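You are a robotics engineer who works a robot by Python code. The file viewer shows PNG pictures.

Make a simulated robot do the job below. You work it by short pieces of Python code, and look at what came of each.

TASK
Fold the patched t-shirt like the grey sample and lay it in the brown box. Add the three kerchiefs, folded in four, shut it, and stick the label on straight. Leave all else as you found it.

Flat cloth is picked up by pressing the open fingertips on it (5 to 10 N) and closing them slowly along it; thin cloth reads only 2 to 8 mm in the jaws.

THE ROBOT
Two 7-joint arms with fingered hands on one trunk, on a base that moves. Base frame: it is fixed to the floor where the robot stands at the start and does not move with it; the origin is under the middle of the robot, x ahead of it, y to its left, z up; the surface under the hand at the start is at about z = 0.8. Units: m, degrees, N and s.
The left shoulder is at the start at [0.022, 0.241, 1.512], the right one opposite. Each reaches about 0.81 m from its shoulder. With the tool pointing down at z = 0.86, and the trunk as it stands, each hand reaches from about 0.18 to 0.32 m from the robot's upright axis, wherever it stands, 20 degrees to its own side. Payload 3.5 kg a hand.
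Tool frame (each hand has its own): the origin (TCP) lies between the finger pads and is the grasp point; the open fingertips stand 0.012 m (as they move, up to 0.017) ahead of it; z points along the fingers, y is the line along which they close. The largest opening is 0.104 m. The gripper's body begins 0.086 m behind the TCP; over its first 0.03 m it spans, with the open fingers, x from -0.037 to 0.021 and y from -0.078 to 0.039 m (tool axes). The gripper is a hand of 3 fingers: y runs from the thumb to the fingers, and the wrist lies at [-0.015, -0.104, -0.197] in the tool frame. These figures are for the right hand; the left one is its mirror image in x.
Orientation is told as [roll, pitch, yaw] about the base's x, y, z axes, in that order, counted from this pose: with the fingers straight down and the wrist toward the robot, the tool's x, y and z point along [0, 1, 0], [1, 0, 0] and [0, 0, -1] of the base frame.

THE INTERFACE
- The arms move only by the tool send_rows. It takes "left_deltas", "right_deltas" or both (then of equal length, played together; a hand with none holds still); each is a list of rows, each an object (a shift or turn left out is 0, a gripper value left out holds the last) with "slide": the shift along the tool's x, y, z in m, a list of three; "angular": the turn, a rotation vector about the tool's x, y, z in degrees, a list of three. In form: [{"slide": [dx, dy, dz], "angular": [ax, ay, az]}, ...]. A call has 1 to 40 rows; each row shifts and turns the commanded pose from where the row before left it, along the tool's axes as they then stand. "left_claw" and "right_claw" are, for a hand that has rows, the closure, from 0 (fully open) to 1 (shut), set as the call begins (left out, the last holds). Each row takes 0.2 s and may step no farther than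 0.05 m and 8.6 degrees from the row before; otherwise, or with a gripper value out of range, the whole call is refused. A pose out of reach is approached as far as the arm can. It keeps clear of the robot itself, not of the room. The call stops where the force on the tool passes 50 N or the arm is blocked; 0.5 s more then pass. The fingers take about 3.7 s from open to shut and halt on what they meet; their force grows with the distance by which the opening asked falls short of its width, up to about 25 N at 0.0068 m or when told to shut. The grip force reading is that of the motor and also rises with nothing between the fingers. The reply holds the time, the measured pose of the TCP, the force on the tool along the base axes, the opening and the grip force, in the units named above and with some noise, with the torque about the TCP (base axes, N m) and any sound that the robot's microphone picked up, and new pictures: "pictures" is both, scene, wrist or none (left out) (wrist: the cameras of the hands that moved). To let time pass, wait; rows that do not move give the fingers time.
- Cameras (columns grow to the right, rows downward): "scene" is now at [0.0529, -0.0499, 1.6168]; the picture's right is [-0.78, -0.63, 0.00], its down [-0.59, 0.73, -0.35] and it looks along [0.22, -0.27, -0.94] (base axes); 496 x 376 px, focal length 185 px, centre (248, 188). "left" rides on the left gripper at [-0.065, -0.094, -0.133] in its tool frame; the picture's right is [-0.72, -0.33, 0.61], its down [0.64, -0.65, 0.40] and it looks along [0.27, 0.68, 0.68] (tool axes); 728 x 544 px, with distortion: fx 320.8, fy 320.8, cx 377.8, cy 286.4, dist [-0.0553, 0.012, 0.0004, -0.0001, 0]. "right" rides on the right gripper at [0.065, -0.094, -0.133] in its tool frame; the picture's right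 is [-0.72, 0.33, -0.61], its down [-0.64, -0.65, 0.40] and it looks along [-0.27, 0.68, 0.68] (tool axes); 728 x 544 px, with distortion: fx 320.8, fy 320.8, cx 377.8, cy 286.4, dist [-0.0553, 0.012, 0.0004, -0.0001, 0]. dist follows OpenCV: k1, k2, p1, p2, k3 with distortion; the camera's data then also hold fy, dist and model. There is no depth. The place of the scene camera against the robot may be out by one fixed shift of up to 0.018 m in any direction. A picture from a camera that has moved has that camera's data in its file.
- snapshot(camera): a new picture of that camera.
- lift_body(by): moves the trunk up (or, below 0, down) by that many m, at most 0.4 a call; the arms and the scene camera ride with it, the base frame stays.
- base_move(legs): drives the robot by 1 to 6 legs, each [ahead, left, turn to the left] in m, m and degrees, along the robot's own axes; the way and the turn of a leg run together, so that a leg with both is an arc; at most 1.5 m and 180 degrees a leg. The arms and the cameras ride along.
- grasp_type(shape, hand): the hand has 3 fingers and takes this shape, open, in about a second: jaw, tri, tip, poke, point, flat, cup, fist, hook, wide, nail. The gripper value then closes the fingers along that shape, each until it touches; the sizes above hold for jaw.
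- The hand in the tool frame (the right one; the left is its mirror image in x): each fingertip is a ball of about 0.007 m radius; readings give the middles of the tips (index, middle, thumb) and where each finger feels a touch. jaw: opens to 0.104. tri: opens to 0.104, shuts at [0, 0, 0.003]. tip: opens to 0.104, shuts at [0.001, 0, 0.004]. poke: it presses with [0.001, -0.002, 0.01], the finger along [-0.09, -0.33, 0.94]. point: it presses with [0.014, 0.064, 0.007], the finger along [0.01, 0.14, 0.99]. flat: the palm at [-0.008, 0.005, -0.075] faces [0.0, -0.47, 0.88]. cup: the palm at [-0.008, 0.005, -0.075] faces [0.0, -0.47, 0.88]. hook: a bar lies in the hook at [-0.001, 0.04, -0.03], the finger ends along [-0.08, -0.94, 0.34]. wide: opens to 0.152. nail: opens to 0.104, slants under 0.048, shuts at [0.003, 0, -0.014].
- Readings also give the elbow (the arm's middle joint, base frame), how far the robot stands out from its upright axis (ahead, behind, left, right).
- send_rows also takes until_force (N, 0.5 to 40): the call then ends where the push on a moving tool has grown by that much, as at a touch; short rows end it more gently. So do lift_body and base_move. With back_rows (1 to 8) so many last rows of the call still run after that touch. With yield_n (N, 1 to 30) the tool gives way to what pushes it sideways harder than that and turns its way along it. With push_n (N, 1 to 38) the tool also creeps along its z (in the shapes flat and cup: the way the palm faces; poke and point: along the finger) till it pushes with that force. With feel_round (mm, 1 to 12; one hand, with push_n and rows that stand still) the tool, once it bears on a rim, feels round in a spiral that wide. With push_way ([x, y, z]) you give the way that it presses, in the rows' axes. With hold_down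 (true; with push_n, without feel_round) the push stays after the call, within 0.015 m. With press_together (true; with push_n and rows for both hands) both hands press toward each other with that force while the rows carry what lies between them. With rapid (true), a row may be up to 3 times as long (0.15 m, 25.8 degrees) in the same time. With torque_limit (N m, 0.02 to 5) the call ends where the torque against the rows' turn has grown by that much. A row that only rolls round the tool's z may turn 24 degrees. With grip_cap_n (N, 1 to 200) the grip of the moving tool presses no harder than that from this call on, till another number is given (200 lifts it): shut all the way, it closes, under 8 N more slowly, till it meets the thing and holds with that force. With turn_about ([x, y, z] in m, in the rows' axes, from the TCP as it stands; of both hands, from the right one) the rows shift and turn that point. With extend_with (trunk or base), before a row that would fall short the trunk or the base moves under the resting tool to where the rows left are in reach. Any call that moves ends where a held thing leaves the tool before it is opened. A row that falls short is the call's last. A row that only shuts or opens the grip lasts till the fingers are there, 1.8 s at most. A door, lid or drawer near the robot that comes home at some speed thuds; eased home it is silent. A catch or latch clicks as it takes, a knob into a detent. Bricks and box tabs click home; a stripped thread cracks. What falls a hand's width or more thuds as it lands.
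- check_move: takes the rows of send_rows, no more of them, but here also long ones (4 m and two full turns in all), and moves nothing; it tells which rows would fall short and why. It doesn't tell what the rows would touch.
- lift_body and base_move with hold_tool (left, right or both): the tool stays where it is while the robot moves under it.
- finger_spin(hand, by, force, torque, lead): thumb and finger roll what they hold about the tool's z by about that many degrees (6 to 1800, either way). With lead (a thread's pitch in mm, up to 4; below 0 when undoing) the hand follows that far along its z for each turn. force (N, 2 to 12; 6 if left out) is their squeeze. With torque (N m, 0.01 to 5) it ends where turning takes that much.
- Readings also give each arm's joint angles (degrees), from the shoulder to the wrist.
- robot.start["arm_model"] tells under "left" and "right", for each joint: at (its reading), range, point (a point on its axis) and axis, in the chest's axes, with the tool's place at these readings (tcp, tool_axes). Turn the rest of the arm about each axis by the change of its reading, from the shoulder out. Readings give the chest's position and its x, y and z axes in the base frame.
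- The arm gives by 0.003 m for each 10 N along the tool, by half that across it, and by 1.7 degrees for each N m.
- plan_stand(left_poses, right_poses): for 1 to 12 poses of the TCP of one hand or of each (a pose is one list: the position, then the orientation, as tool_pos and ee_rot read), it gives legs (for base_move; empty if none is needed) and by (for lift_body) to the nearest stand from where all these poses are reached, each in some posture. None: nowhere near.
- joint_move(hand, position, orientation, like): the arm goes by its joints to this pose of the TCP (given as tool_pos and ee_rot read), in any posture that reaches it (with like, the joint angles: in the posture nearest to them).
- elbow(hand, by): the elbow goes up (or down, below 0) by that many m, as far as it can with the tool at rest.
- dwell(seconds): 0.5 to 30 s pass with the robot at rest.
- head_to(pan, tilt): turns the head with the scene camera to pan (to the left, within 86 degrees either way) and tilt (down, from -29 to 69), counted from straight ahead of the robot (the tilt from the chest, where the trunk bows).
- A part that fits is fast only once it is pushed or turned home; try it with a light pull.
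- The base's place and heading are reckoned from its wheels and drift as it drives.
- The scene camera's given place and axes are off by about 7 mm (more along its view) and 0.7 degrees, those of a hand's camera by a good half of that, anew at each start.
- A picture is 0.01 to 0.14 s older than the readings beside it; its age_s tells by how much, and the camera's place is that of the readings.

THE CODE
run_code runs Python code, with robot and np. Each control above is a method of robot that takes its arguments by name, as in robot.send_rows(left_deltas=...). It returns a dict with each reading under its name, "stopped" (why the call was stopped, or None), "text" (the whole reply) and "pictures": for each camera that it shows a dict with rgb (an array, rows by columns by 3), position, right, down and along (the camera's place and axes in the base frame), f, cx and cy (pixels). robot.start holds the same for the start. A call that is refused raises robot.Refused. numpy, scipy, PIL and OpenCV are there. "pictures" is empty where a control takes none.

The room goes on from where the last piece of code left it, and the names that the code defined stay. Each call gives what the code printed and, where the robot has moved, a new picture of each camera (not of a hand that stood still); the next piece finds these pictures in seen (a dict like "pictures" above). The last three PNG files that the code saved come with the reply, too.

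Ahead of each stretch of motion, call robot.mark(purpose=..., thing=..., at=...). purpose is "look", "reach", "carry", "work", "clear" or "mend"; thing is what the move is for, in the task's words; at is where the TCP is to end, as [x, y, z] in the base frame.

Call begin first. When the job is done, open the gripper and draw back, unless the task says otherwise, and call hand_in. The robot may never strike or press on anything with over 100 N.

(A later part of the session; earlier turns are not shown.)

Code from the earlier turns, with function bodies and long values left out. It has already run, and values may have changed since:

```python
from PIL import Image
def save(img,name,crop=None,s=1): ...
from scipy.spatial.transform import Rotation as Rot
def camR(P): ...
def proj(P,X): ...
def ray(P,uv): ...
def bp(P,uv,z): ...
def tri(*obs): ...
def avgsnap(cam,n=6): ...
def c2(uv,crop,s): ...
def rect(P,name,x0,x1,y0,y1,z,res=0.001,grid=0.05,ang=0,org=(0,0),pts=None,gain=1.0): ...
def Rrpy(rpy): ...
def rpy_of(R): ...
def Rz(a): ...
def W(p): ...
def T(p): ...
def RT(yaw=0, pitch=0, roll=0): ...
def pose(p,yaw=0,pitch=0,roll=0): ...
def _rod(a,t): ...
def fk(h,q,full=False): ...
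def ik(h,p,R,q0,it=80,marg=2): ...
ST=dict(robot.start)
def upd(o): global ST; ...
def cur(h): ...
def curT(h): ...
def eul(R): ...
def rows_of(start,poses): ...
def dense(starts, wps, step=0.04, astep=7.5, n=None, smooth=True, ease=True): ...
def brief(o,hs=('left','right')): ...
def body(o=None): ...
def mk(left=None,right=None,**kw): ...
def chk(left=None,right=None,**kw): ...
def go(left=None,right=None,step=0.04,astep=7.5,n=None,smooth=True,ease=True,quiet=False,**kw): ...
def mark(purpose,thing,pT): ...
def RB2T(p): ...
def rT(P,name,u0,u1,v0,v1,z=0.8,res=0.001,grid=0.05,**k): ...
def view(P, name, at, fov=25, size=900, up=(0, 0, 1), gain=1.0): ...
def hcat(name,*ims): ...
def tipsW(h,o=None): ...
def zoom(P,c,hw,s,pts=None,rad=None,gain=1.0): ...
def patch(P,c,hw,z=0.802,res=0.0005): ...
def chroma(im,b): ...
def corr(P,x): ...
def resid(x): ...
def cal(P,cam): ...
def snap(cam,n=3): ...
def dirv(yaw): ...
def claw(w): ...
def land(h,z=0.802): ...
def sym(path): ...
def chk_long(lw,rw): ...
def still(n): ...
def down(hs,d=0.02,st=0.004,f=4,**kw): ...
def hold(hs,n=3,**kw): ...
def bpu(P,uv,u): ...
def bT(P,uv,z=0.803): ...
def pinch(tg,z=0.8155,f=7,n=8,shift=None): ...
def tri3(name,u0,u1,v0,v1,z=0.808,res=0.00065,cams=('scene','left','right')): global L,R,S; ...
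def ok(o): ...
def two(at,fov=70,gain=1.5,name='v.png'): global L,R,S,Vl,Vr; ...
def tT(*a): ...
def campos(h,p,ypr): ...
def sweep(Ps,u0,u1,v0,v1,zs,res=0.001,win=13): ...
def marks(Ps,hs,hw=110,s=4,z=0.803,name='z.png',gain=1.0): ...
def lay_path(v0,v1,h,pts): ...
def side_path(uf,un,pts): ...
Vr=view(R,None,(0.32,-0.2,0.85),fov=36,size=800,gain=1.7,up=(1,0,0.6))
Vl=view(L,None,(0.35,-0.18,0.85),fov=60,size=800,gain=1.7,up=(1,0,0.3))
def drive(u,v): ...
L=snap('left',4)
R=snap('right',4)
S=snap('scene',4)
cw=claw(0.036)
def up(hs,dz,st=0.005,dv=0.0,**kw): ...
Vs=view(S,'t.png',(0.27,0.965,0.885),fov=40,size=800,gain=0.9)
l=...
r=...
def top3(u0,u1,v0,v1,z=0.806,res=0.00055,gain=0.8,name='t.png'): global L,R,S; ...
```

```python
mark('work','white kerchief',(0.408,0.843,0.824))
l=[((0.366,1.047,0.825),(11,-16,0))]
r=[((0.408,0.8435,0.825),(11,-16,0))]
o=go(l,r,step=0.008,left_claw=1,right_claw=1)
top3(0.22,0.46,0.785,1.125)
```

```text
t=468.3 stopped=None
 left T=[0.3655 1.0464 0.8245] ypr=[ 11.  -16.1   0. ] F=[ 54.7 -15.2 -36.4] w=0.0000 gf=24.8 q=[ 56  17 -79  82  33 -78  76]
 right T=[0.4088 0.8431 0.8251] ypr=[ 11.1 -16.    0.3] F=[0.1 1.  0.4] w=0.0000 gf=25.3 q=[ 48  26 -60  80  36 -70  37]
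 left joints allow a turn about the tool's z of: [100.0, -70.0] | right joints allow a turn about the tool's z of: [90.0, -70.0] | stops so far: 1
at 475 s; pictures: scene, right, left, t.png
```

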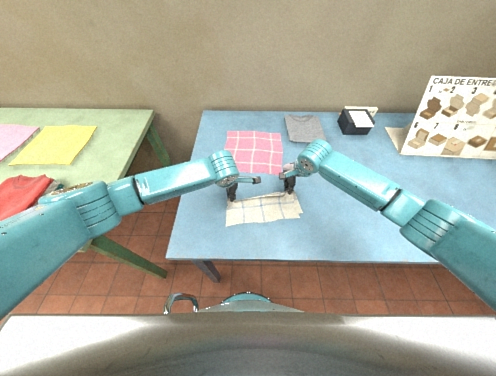

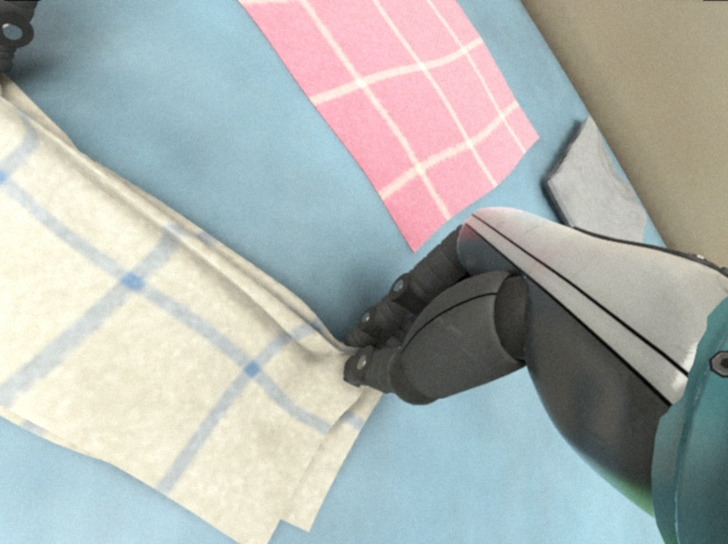

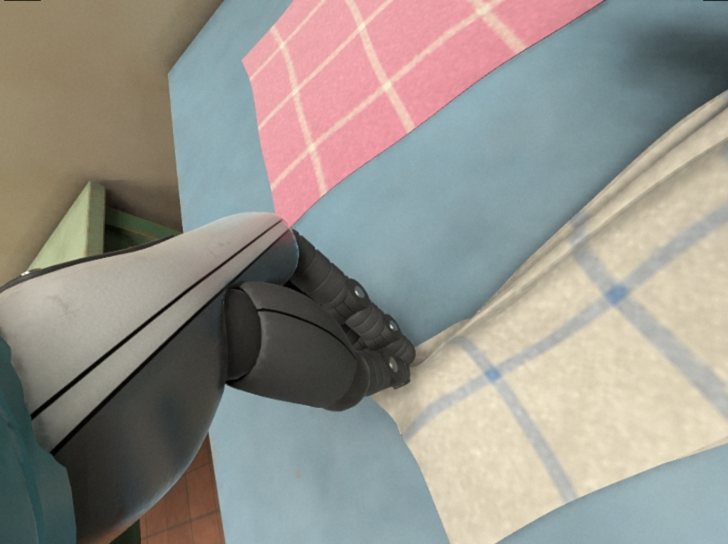

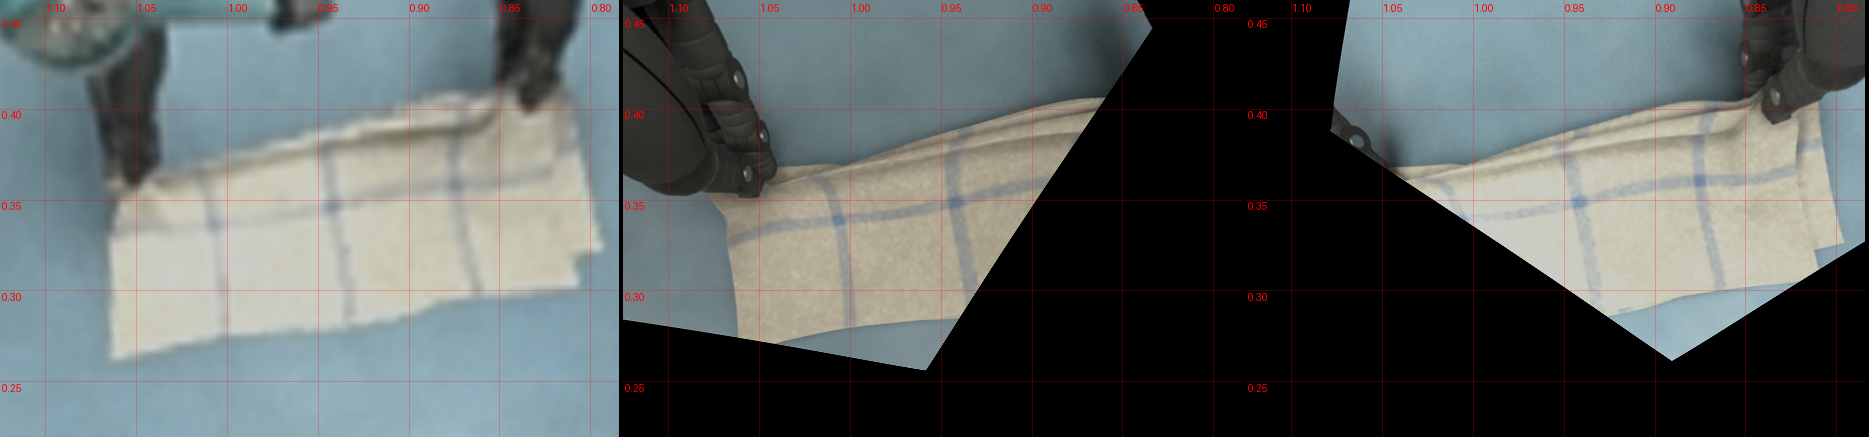

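```python
print(ST['text'])
for i in range(4):
    o=robot.snapshot(camera='left'); print({k:o[k] for k in o if 'force' in k or k=='clock' or 'fingertips' in k})
```

```text
clock: 468.3
left_tool_pos: [0.7553, 0.8112, 0.8245]
left_ee_rot: [0.0, 16.1, -12.7]
left_wrist_force: [44.0, -35.9, -36.4]
left_wrist_torque: [-0.64, -0.15, 0.21]
left_width: 0.0
left_finger_force: 24.8
left_shape: jaw
left_fingertips: [[-0.0076, 0.0015, 0.0037], [0.0102, 0.0012, 0.0051], [0.0015, -0.0068, 0.0044]]
left_joint angles: [56.0, 16.7, -78.7, 82.2, 33.3, -78.3, 76.0]
left_elbow: [0.669, 1.109, 1.089]
right_tool_pos: [0.7132, 0.6077, 0.8251]
right_ee_rot: [0.3, 16.0, -12.6]
right_wrist_force: [0.5, 0.9, 0.4]
right_wrist_torque: [0.04, 0.04, 0.0]
right_width: 0.0
right_finger_force: 25.3
right_shape: jaw
right_fingertips: [[0.0063, 0.0026, 0.0046], [-0.009, 0.0027, 0.003], [-0.0008, -0.0126, 0.0043]]
right_joint angles: [47.8, 25.5, -59.6, 79.9, 36.3, -70.4, 37.1]
right_elbow: [0.399, 0.518, 1.074]
left joints allow a turn about the tool's z of: [100.0, -70.0]
right joints allow a turn about the tool's z of: [90.0, -70.0]
trunk travel left (down, up): [-0.366, 0.388]
robot x, y, heading: [0.2956, 0.9377, -21.6]
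stands out: [0.58, 0.24, 0.37, 0.42]
chest position: [0.3207, 0.9246, 1.2717]
chest axes: [[0.9253, -0.3706, -0.081], [0.3718, 0.9283, 0.0001], [0.0752, -0.0302, 0.9967]]
head pan, tilt: [0.1, 55.1]
stops so far: 1
{}
{}
{}
{}
at 480 s; pictures: none, as the robot has not moved
```

```python
o=upd(robot.dwell(seconds=0.5)); brief(o); print(o['left_fingertips'],o['left_wrist_torque'])
```

```text
t=481.0 stopped=None
 left T=[0.3655 1.0475 0.8245] ypr=[ 11.2 -15.9   0.3] F=[-0.2 -1.8  0.8] w=0.0000 gf=25.8 q=[ 56  17 -79  82  33 -78  76]
 right T=[0.4086 0.8431 0.8252] ypr=[ 11.  -15.9   0.2] F=[-0.3  1.4  0.5] w=0.0000 gf=25.1 q=[ 48  26 -60  80  36 -70  37]
 left_mean force: [-0.94, -1.51, 0.89] | right_mean force: [0.26, 1.45, 0.42] | stops so far: 1
[[-0.0057, 0.0002, 0.0029], [0.0097, 0.003, 0.0063], [0.0018, -0.0051, 0.0031]] [0.04, -0.07, -0.01]
at 482 s; pictures: scene
```

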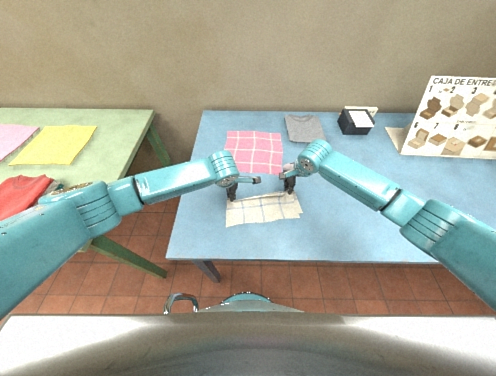

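```python
mark('clear','white kerchief',(0.44,0.85,0.83))
d=np.array([np.cos(np.radians(11)),np.sin(np.radians(11))])
pl=np.array([0.3655,1.0475]); pr=np.array([0.4086,0.8431])
P_=lambda p,s,z:(p[0]+s*d[0],p[1]+s*d[1],z)
o=go([(P_(pl,0.018,0.822),(11,0,0))],[(P_(pr,0.018,0.822),(11,0,0))],n=6,left_claw=cw,right_claw=cw)
o=go([(P_(pl,0.036,0.8205),(11,4,0)),(P_(pl,0.05,0.825),(11,4,0)),(P_(pl,0.04,0.87),(0,2,0))],[(P_(pr,0.042,0.8205),(11,4,0)),(P_(pr,0.065,0.822),(11,4,0)),(P_(pr,0.05,0.87),(20,2,0))],step=0.012,left_claw=cw,right_claw=cw)
top3(0.22,0.48,0.775,1.115)
```

```text
t=483.7 stopped=None
 left T=[0.3832 1.0507 0.8219] ypr=[10.9 -0.  -0.3] F=[-0.9  0.   0.6] w=0.0353 gf=0.1 q=[ 53  18 -83  88  14 -77  86]
 right T=[0.4259 0.8468 0.8222] ypr=[10.9 -0.2 -0.1] F=[-0.   0.1  0.5] w=0.0353 gf=0.0 q=[ 41  29 -59  88  20 -59  46]
 left joints allow a turn about the tool's z of: [60.0, -80.0] | right joints allow a turn about the tool's z of: [110.0, -90.0] | stops so far: 1
t=485.9 stopped=None
 left T=[0.4051 1.0551 0.8699] ypr=[0.2 2.  0.2] F=[-0.5  0.4 -0.1] w=0.0353 gf=0.0 q=[ 59  23 -83  93  19 -72  76]
 right T=[0.458  0.8524 0.8695] ypr=[20.1  2.1 -0.1] F=[1.  0.7 0.5] w=0.0350 gf=0.1 q=[ 49  31 -61  86  31 -55  34]
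 left joints allow a turn about the tool's z of: [50.0, -100.0] | right joints allow a turn about the tool's z of: [110.0, -80.0] | stops so far: 1
at 486 s; pictures: scene, right, left, t.png
```

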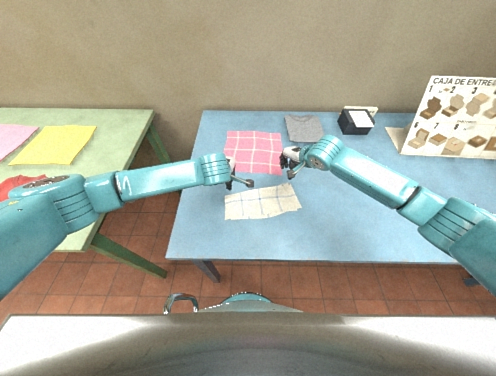

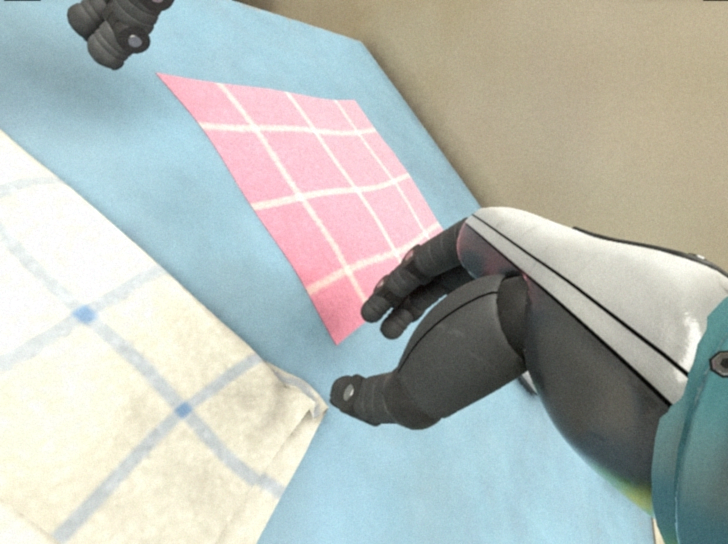

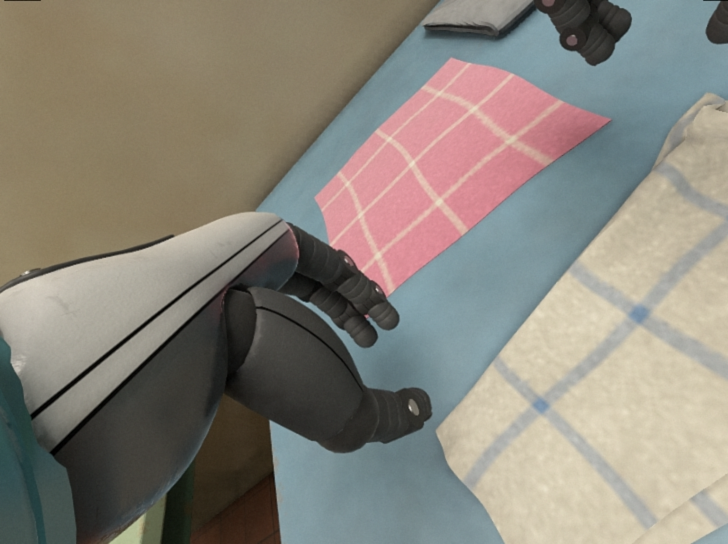

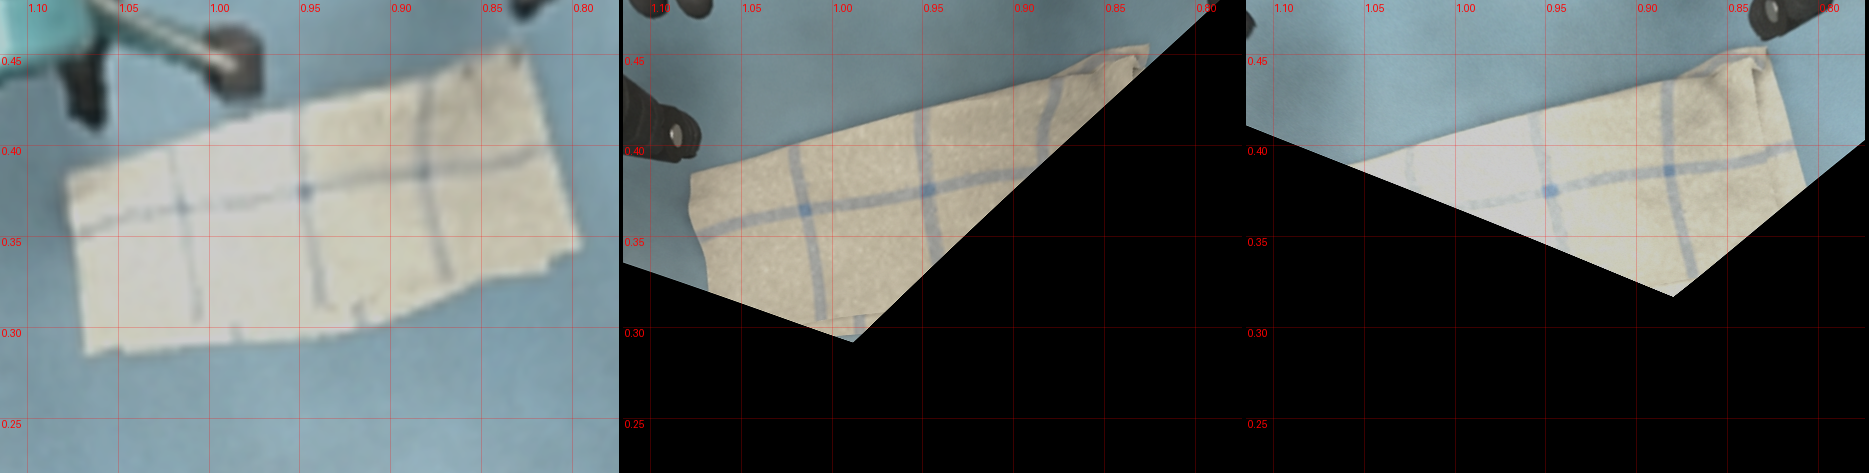

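```python
mark('reach','white kerchief',(0.326,0.9325,0.815))
l=[((0.36,1.0,0.875),(-40,0,0)),((0.326,0.9325,0.845),(-78,0,0))]
r=[((0.43,0.895,0.875),(62,0,0)),((0.402,0.9485,0.845),(102,0,0))]
o=chk(l+[((0.326,0.9325,0.813),None)],r+[((0.402,0.9485,0.813),None)],step=0.03)
if ok(o):
    o=go(l,r,step=0.03,left_claw=cw,right_claw=cw)
    top3(0.25,0.48,0.775,1.115)
```

```text
13 rows: every row is in reach
left fingertips at the last pose, as now bent (base frame): [[0.662, 0.7, 0.809], [0.679, 0.697, 0.809], [0.679, 0.749, 0.81]]
right fingertips at the last pose, as now bent (base frame): [[0.748, 0.733, 0.809], [0.765, 0.729, 0.809], [0.744, 0.681, 0.81]]
t=488.8 stopped=None
 left T=[0.326  0.932  0.8455] ypr=[-78.1  -0.1  -0.1] F=[-0.   0.5  0.5] w=0.0353 gf=0.1 q=[  72   14 -103   80   80  -33  -14]
 right T=[0.402  0.949  0.8455] ypr=[102.    0.1   0. ] F=[0.7 0.2 1.1] w=0.0350 gf=0.0 q=[ 61  12 -67  49  92 -67 -77]
 left joints allow a turn about the tool's z of: [60.0, 0.0] | right joints allow a turn about the tool's z of: [90.0, -10.0] | stops so far: 1
at 489 s; pictures: scene, right, left, t.png
```

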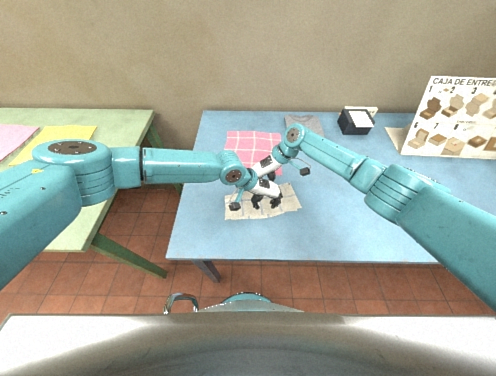

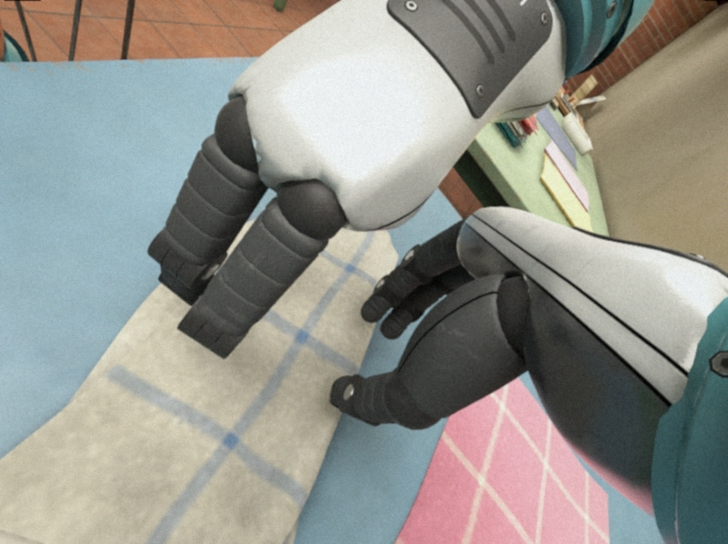

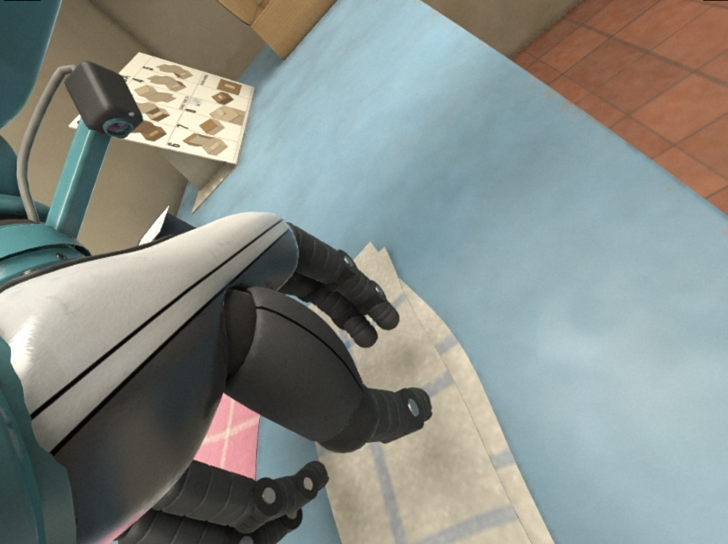

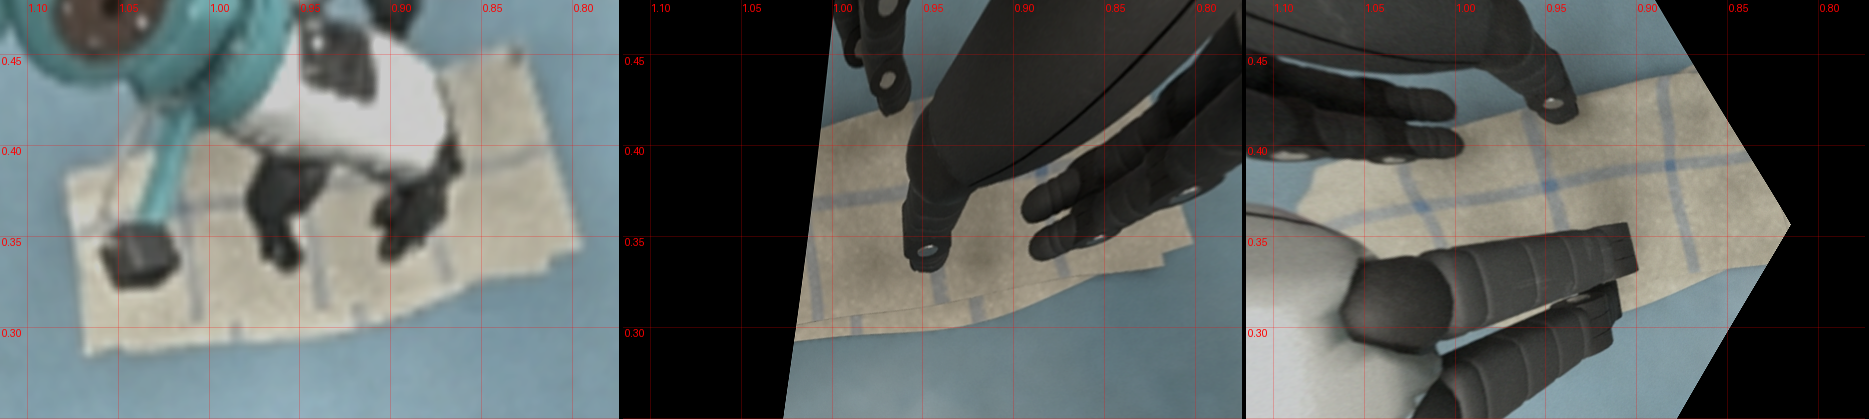

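```python
o=go([((0.3285,0.933,0.822),None)],[((0.4035,0.949,0.822),None)],step=0.014,left_claw=cw,right_claw=cw,quiet=True)
o=pinch({'left':None,'right':None},z=0.816,f=7,n=10,shift={'left':(0.0015,0),'right':(-0.0015,0)})
if o['right_finger_force']>15 and o['left_finger_force']>15:
    mark('carry','white kerchief',(0.335,0.95,1.06))
    pl,pr=curT('left'),curT('right')
    o=go([((pl[0]+0.0005,pl[1],0.84),None)],[((pr[0]-0.0005,pr[1],0.84),None)],step=0.007,left_claw=1,right_claw=1)
    sep=np.linalg.norm((curT('left')-curT('right'))[:2]); print(sep)
    if o['right_finger_force']>15 and o['left_finger_force']>15:
        l=[((0.331,0.936,0.92),(-80,0,0)),((0.333,0.955,1.062),(-90,0,0))]; r=[((0.331+sep*0.985,0.936+sep*0.174,0.92),(100,0,0)),((0.333+sep,0.955,1.062),(90,0,0))]
        o=chk(l,r,step=0.025)
        if ok(o): o=go(l,r,step=0.025,left_claw=1,right_claw=1)
two((0.365,0.955,0.99),fov=80,gain=1.1)
Vs=view(S,'t.png',(0.365,0.955,0.99),fov=36,size=800,gain=1.0)
```

```text
pressed [('left', 0.8127, 7.2, 0.0356), ('right', 0.8131, 3.9, 0.035)]
t=493.9 stopped=None
 left T=[0.331  0.9343 0.813 ] ypr=[-77.9  -0.    0. ] F=[1.6 0.6 6.8] w=0.0000 gf=25.5 q=[  68   12 -102   72   82  -31  -21]
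 right T=[0.402  0.9502 0.8138] ypr=[101.9   0.3  -0.1] F=[-0.7  0.9  8.9] w=0.0000 gf=25.2 q=[ 59   7 -66  39  93 -65 -85]
 left_mean force: [-0.14, 0.0, 6.97] | right_mean force: [0.2, 0.54, 7.34] | left joints allow a turn about the tool's z of: [50.0, 0.0] | right joints allow a turn about the tool's z of: [90.0, -10.0] | stops so far: 1
t=495.4 stopped=None
 left T=[0.3309 0.9339 0.8372] ypr=[-78.   -0.1  -0.1] F=[ 0.9 -0.  -0.4] w=0.0000 gf=25.2 q=[  71   13 -102   77   81  -33  -17]
 right T=[0.4015 0.9484 0.8366] ypr=[101.9  -0.    0. ] F=[-0.7  0.3 -0.1] w=0.0000 gf=24.6 q=[ 60  11 -66  47  91 -67 -78]
 left joints allow a turn about the tool's z of: [50.0, 0.0] | right joints allow a turn about the tool's z of: [90.0, -10.0] | stops so far: 1
0.07200118054587719
10 rows: every row is in reach
left fingertips at the last pose, as now bent (base frame): [[0.682, 0.74, 1.057], [0.696, 0.733, 1.058], [0.693, 0.75, 1.057]]
right fingertips at the last pose, as now bent (base frame): [[0.751, 0.721, 1.058], [0.765, 0.712, 1.058], [0.751, 0.704, 1.059]]
t=498.1 stopped=None
 left T=[0.3329 0.9557 1.0622] ypr=[-90.2   0.3   0.3] F=[ 1.  -0.2  0.2] w=0.0000 gf=24.6 q=[ 92  22 -88  93 102 -56 -26]
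 right T=[0.4047 0.9554 1.0618] ypr=[89.7 -0.1 -0.2] F=[-1.1  0.5  0.2] w=0.0000 gf=24.8 q=[ 76  22 -62  79  90 -77 -37]
 left joints allow a turn about the tool's z of: [80.0, -150.0] | right joints allow a turn about the tool's z of: [90.0, -60.0] | stops so far: 1
at 499 s; pictures: scene, right, left, v.png, t.png
```

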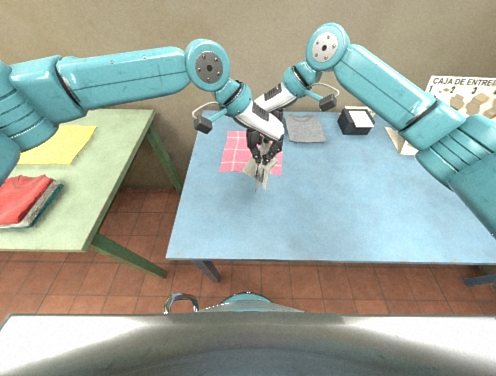

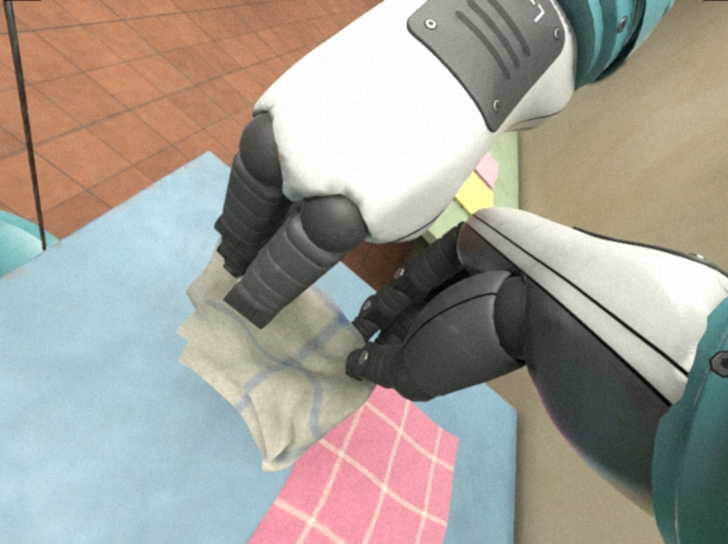

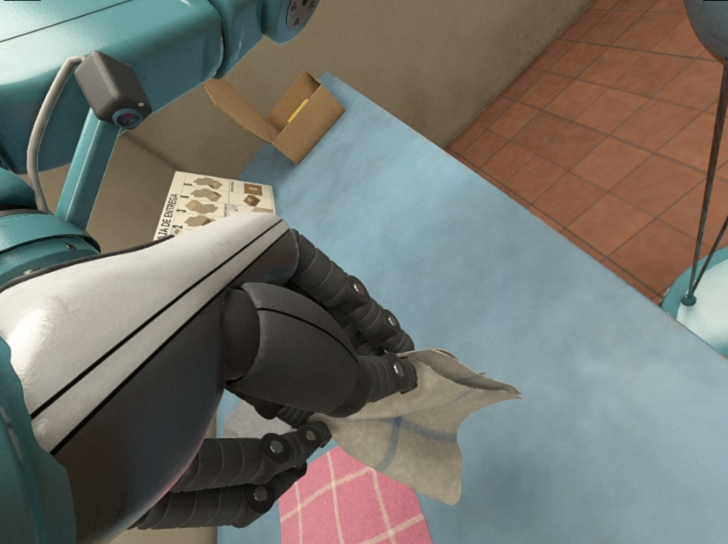

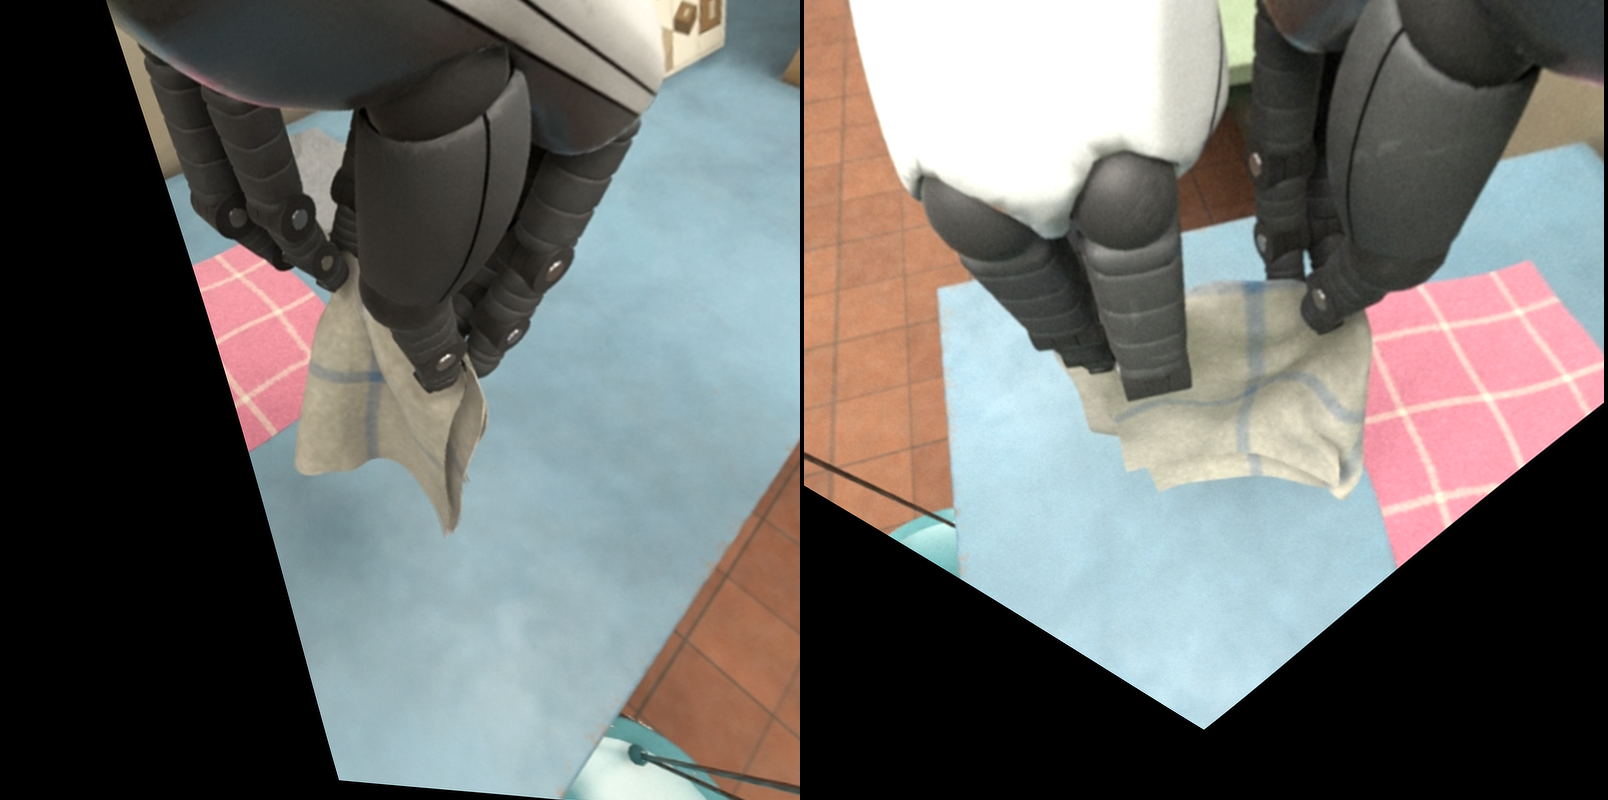

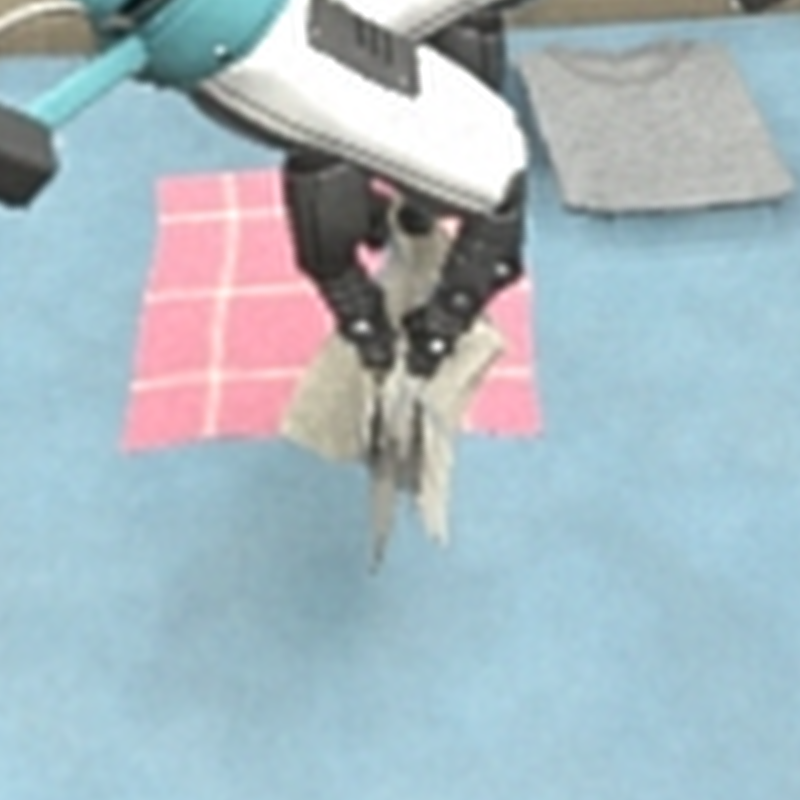

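```python
body()
mark('carry','white kerchief',(0.335,-0.16,1.06))
o=drive(-0.103,-0.135)
L=snap('left',2);R=snap('right',2);S=snap('scene',3)
rT(S,'u.png',0.15,0.52,-0.56,0.0,z=0.903,res=0.0007)
Vs=view(S,'t.png',(0.35,-0.18,0.88),fov=48,size=800,gain=1.2)
```

```text
base T [-0.106  0.977  0.   ] hd 2.1 chest T [-0.078  0.976  1.272] axes [[0.9253, -0.3705, -0.0809], [0.3717, 0.9283, 0.0], [0.0752, -0.0301, 0.9967]] travel [-0.366, 0.388] out [0.57, 0.24, 0.38, 0.41] elbows [0.222 1.311 1.255] [0.231 0.656 1.191]
t=504.8 stopped=None
 left T=[ 0.3376 -0.1206  1.0618] ypr=[-89.9   0.3   0.2] F=[ 1.3 -0.5 -0.2] w=0.0000 gf=25.0 q=[ 92  22 -88  93 102 -56 -26]
 right T=[ 0.4093 -0.1204  1.0614] ypr=[90.1 -0.  -0.1] F=[-1.1  0.2  0.4] w=0.0000 gf=25.5 q=[ 76  22 -62  79  90 -77 -37]
 stops so far: 1
base T [-0.102 -0.106  0.   ] hd 2.4 chest T [-0.073 -0.103  1.272] axes [[0.9273, -0.3654, -0.0809], [0.3666, 0.9304, 0.0004], [0.0752, -0.03, 0.9967]] travel [-0.366, 0.388] out [0.57, 0.24, 0.38, 0.41] elbows [0.224 0.235 1.255] [ 0.237 -0.421  1.19 ]
at 506 s; pictures: scene, right, left, u.png, t.png
```

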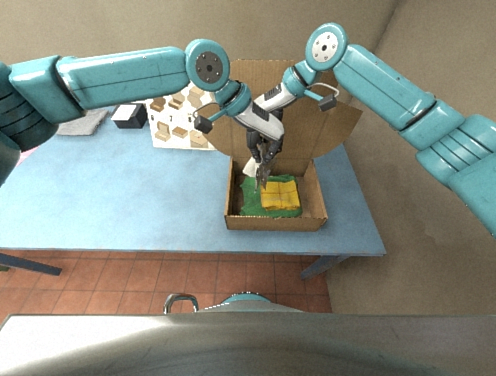

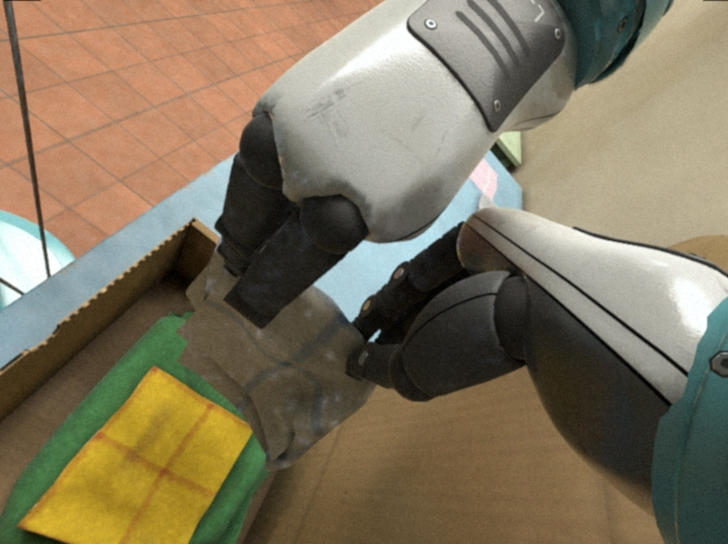

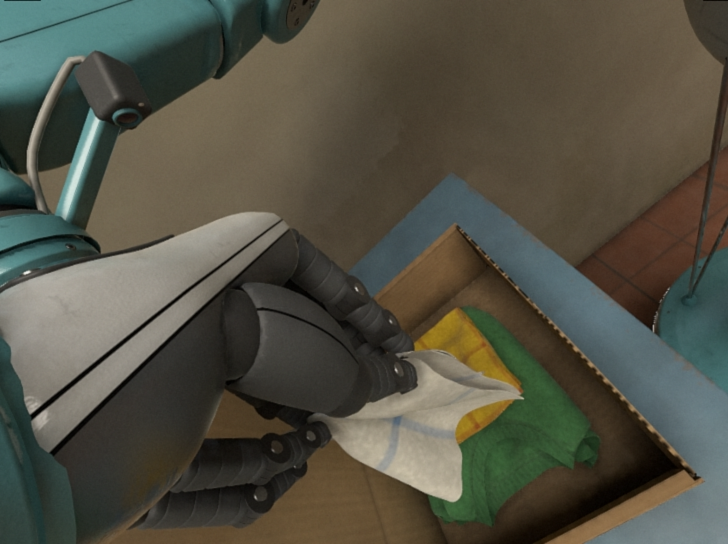

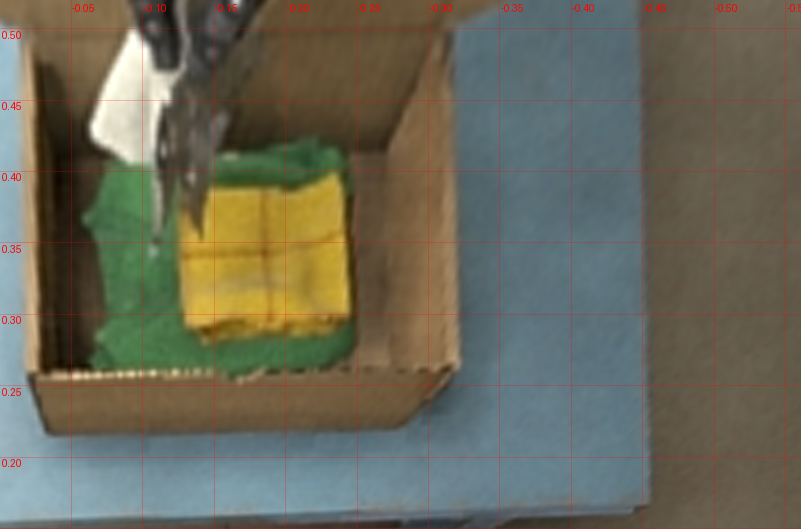

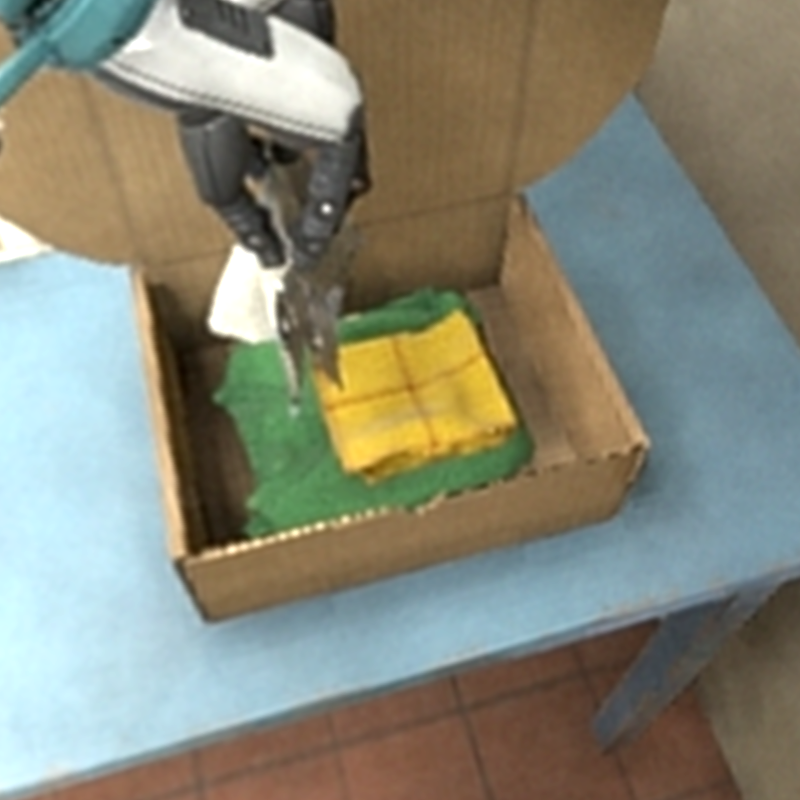

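```python
def side2(ul,ur,pts):
    # t>0: hands lean toward -v
    return [((ul,v,z),(-88,-t,0)) for v,z,t in pts],[((ur,v,z),(92,t,0)) for v,z,t in pts]
pts=[(-0.22,1.045,-10),(-0.268,0.995,-14),(-0.228,0.968,-14),(-0.165,0.917,-12),(-0.13,0.884,-10),(-0.11,0.87,-8)]
l,r=side2(0.347,0.418,pts)
o=chk(l,r,step=0.018)
```

```text
21 rows: every row is in reach
left fingertips at the last pose, as now bent (base frame): [[0.267, -0.242, 0.866], [0.281, -0.248, 0.867], [0.277, -0.231, 0.864]]
right fingertips at the last pose, as now bent (base frame): [[0.334, -0.26, 0.865], [0.349, -0.268, 0.866], [0.336, -0.277, 0.868]]
at 506 s; pictures: scene
```

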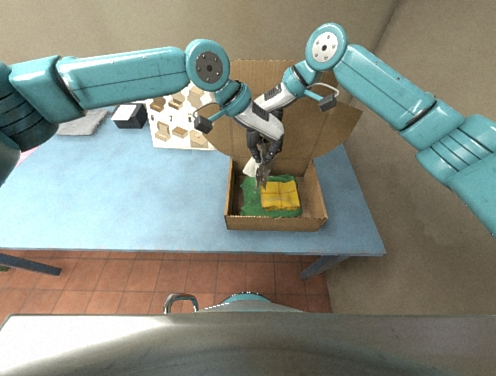

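```python
def elb(h,wps,n=4,verbose=True):
    C=np.array(ST['chest position']); A=np.array(ST['chest axes']).T   # columns = chest axes
    q=np.array(ST[h+'_joint angles'],float); p0,R0=cur(h); out=[]
    for p,o_ in wps:
        p1=W(p) if p is not None else p0; R1=RT(*o_) if o_ is not None else R0
        rv=Rot.from_matrix(R1@R0.T).as_rotvec()
        for k in range(1,n+1):
            pp=p0+(p1-p0)*k/n; RR=Rot.from_rotvec(rv*k/n).as_matrix()@R0
            q,e=ik(h,A.T@(pp-C),A.T@RR,q)
        pts=fk(h,q,True)[2]; E=T(C+A@pts[3]); Wr=T(C+A@pts[5]); out.append(E)
        if verbose: print(np.round(T(p1),3),'elbow',np.round(E,3),'wrist',np.round(Wr,3),'q',np.round(q).astype(int),'err',round(e,4))
        p0,R0=p1,R1
    return np.array(out)
elb('right',[(None,None)]+r); elb('left',[(None,None)]+l);
```

```text
[ 0.409 -0.12   1.061] elbow [ 0.237 -0.421  1.19 ] wrist [ 0.424 -0.225  1.259] q [ 76  22 -62  79  91 -77 -37] err 0.0
[ 0.418 -0.22   1.045] elbow [ 0.225 -0.463  1.2  ] wrist [ 0.436 -0.288  1.257] q [ 77  30 -63  79  91 -85 -45] err 0.0
[ 0.418 -0.268  0.995] elbow [ 0.209 -0.484  1.184] wrist [ 0.435 -0.321  1.212] q [ 73  35 -66  79  88 -83 -50] err 0.0
[ 0.418 -0.228  0.968] elbow [ 0.218 -0.457  1.171] wrist [ 0.435 -0.281  1.185] q [ 71  29 -68  77  85 -79 -48] err 0.0002
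[ 0.418 -0.165  0.917] elbow [ 0.224 -0.409  1.147] wrist [ 0.435 -0.226  1.132] q [ 68  20 -70  68  81 -73 -49] err 0.0
[ 0.418 -0.13   0.884] elbow [ 0.223 -0.377  1.132] wrist [ 0.435 -0.198  1.097] q [ 65  14 -71  61  81 -68 -52] err 0.0002
[ 0.418 -0.11   0.87 ] elbow [ 0.221 -0.36   1.126] wrist [ 0.436 -0.185  1.08 ] q [ 64  10 -70  56  81 -65 -54] err 0.0001
[ 0.338 -0.121  1.062] elbow [0.224 0.234 1.255] wrist [ 0.352 -0.015  1.259] q [ 92  22 -88  93 102 -56 -26] err 0.0
[ 0.347 -0.22   1.045] elbow [0.235 0.169 1.225] wrist [ 0.357 -0.082  1.221] q [ 86   9 -87  82  99 -46 -25] err 0.0
[ 0.347 -0.268  0.995] elbow [0.228 0.129 1.186] wrist [ 0.357 -0.119  1.161] q [ 78   2 -88  72  98 -40 -32] err 0.0
[ 0.347 -0.228  0.968] elbow [0.222 0.164 1.17 ] wrist [ 0.357 -0.079  1.134] q [ 75   8 -88  76  98 -39 -36] err 0.0002
[ 0.347 -0.165  0.917] elbow [0.206 0.206 1.147] wrist [ 0.357 -0.021  1.088] q [ 70  16 -89  79 100 -39 -44] err 0.0
[ 0.347 -0.13   0.884] elbow [0.195 0.223 1.135] wrist [0.357 0.008 1.06 ] q [ 67  20 -89  78 101 -39 -49] err 0.0002
[ 0.347 -0.11   0.87 ] elbow [0.191 0.231 1.134] wrist [0.358 0.021 1.051] q [ 67  21 -90  78 101 -40 -51] err 0.0
at 506 s; pictures: none, as the robot has not moved
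```

```python
mark('carry','white kerchief',(0.347,-0.11,0.87))
o=go(l,r,step=0.016,left_claw=1,right_claw=1); body()
top3(0.26,0.50,-0.32,-0.02,z=0.86,res=0.0005,gain=1.2)
Vl=view(L,None,(0.34,-0.18,0.86),fov=44,size=800,gain=1.6,up=(1,0,0.6));Vr=view(R,None,(0.38,-0.18,0.86),fov=65,size=800,gain=1.6,up=(1,0,0.3)); hcat('v.png',Vl,Vr)
```

```text
t=511.6 stopped=None
 left T=[ 0.3467 -0.1089  0.8695] ypr=[-88.1   8.1   0. ] F=[ 1.1 -0.7  0.1] w=0.0000 gf=25.7 q=[ 66  21 -90  77 101 -40 -51]
 right T=[ 0.4176 -0.109   0.87  ] ypr=[92.1 -8.1 -0. ] F=[-0.5 -0.4  0.6] w=0.0000 gf=24.7 q=[ 64  10 -69  56  80 -66 -54]
 left joints allow a turn about the tool's z of: [60.0, -10.0] | right joints allow a turn about the tool's z of: [90.0, -20.0] | stops so far: 1
base T [-0.102 -0.106  0.   ] hd 2.4 chest T [-0.074 -0.102  1.272] axes [[0.9274, -0.3654, -0.0805], [0.3665, 0.9304, -0.0001], [0.0749, -0.0294, 0.9968]] travel [-0.366, 0.388] out [0.58, 0.24, 0.39, 0.34] elbows [0.19  0.231 1.133] [ 0.22  -0.358  1.124]
at 512 s; pictures: scene, right, left, t.png, v.png
```

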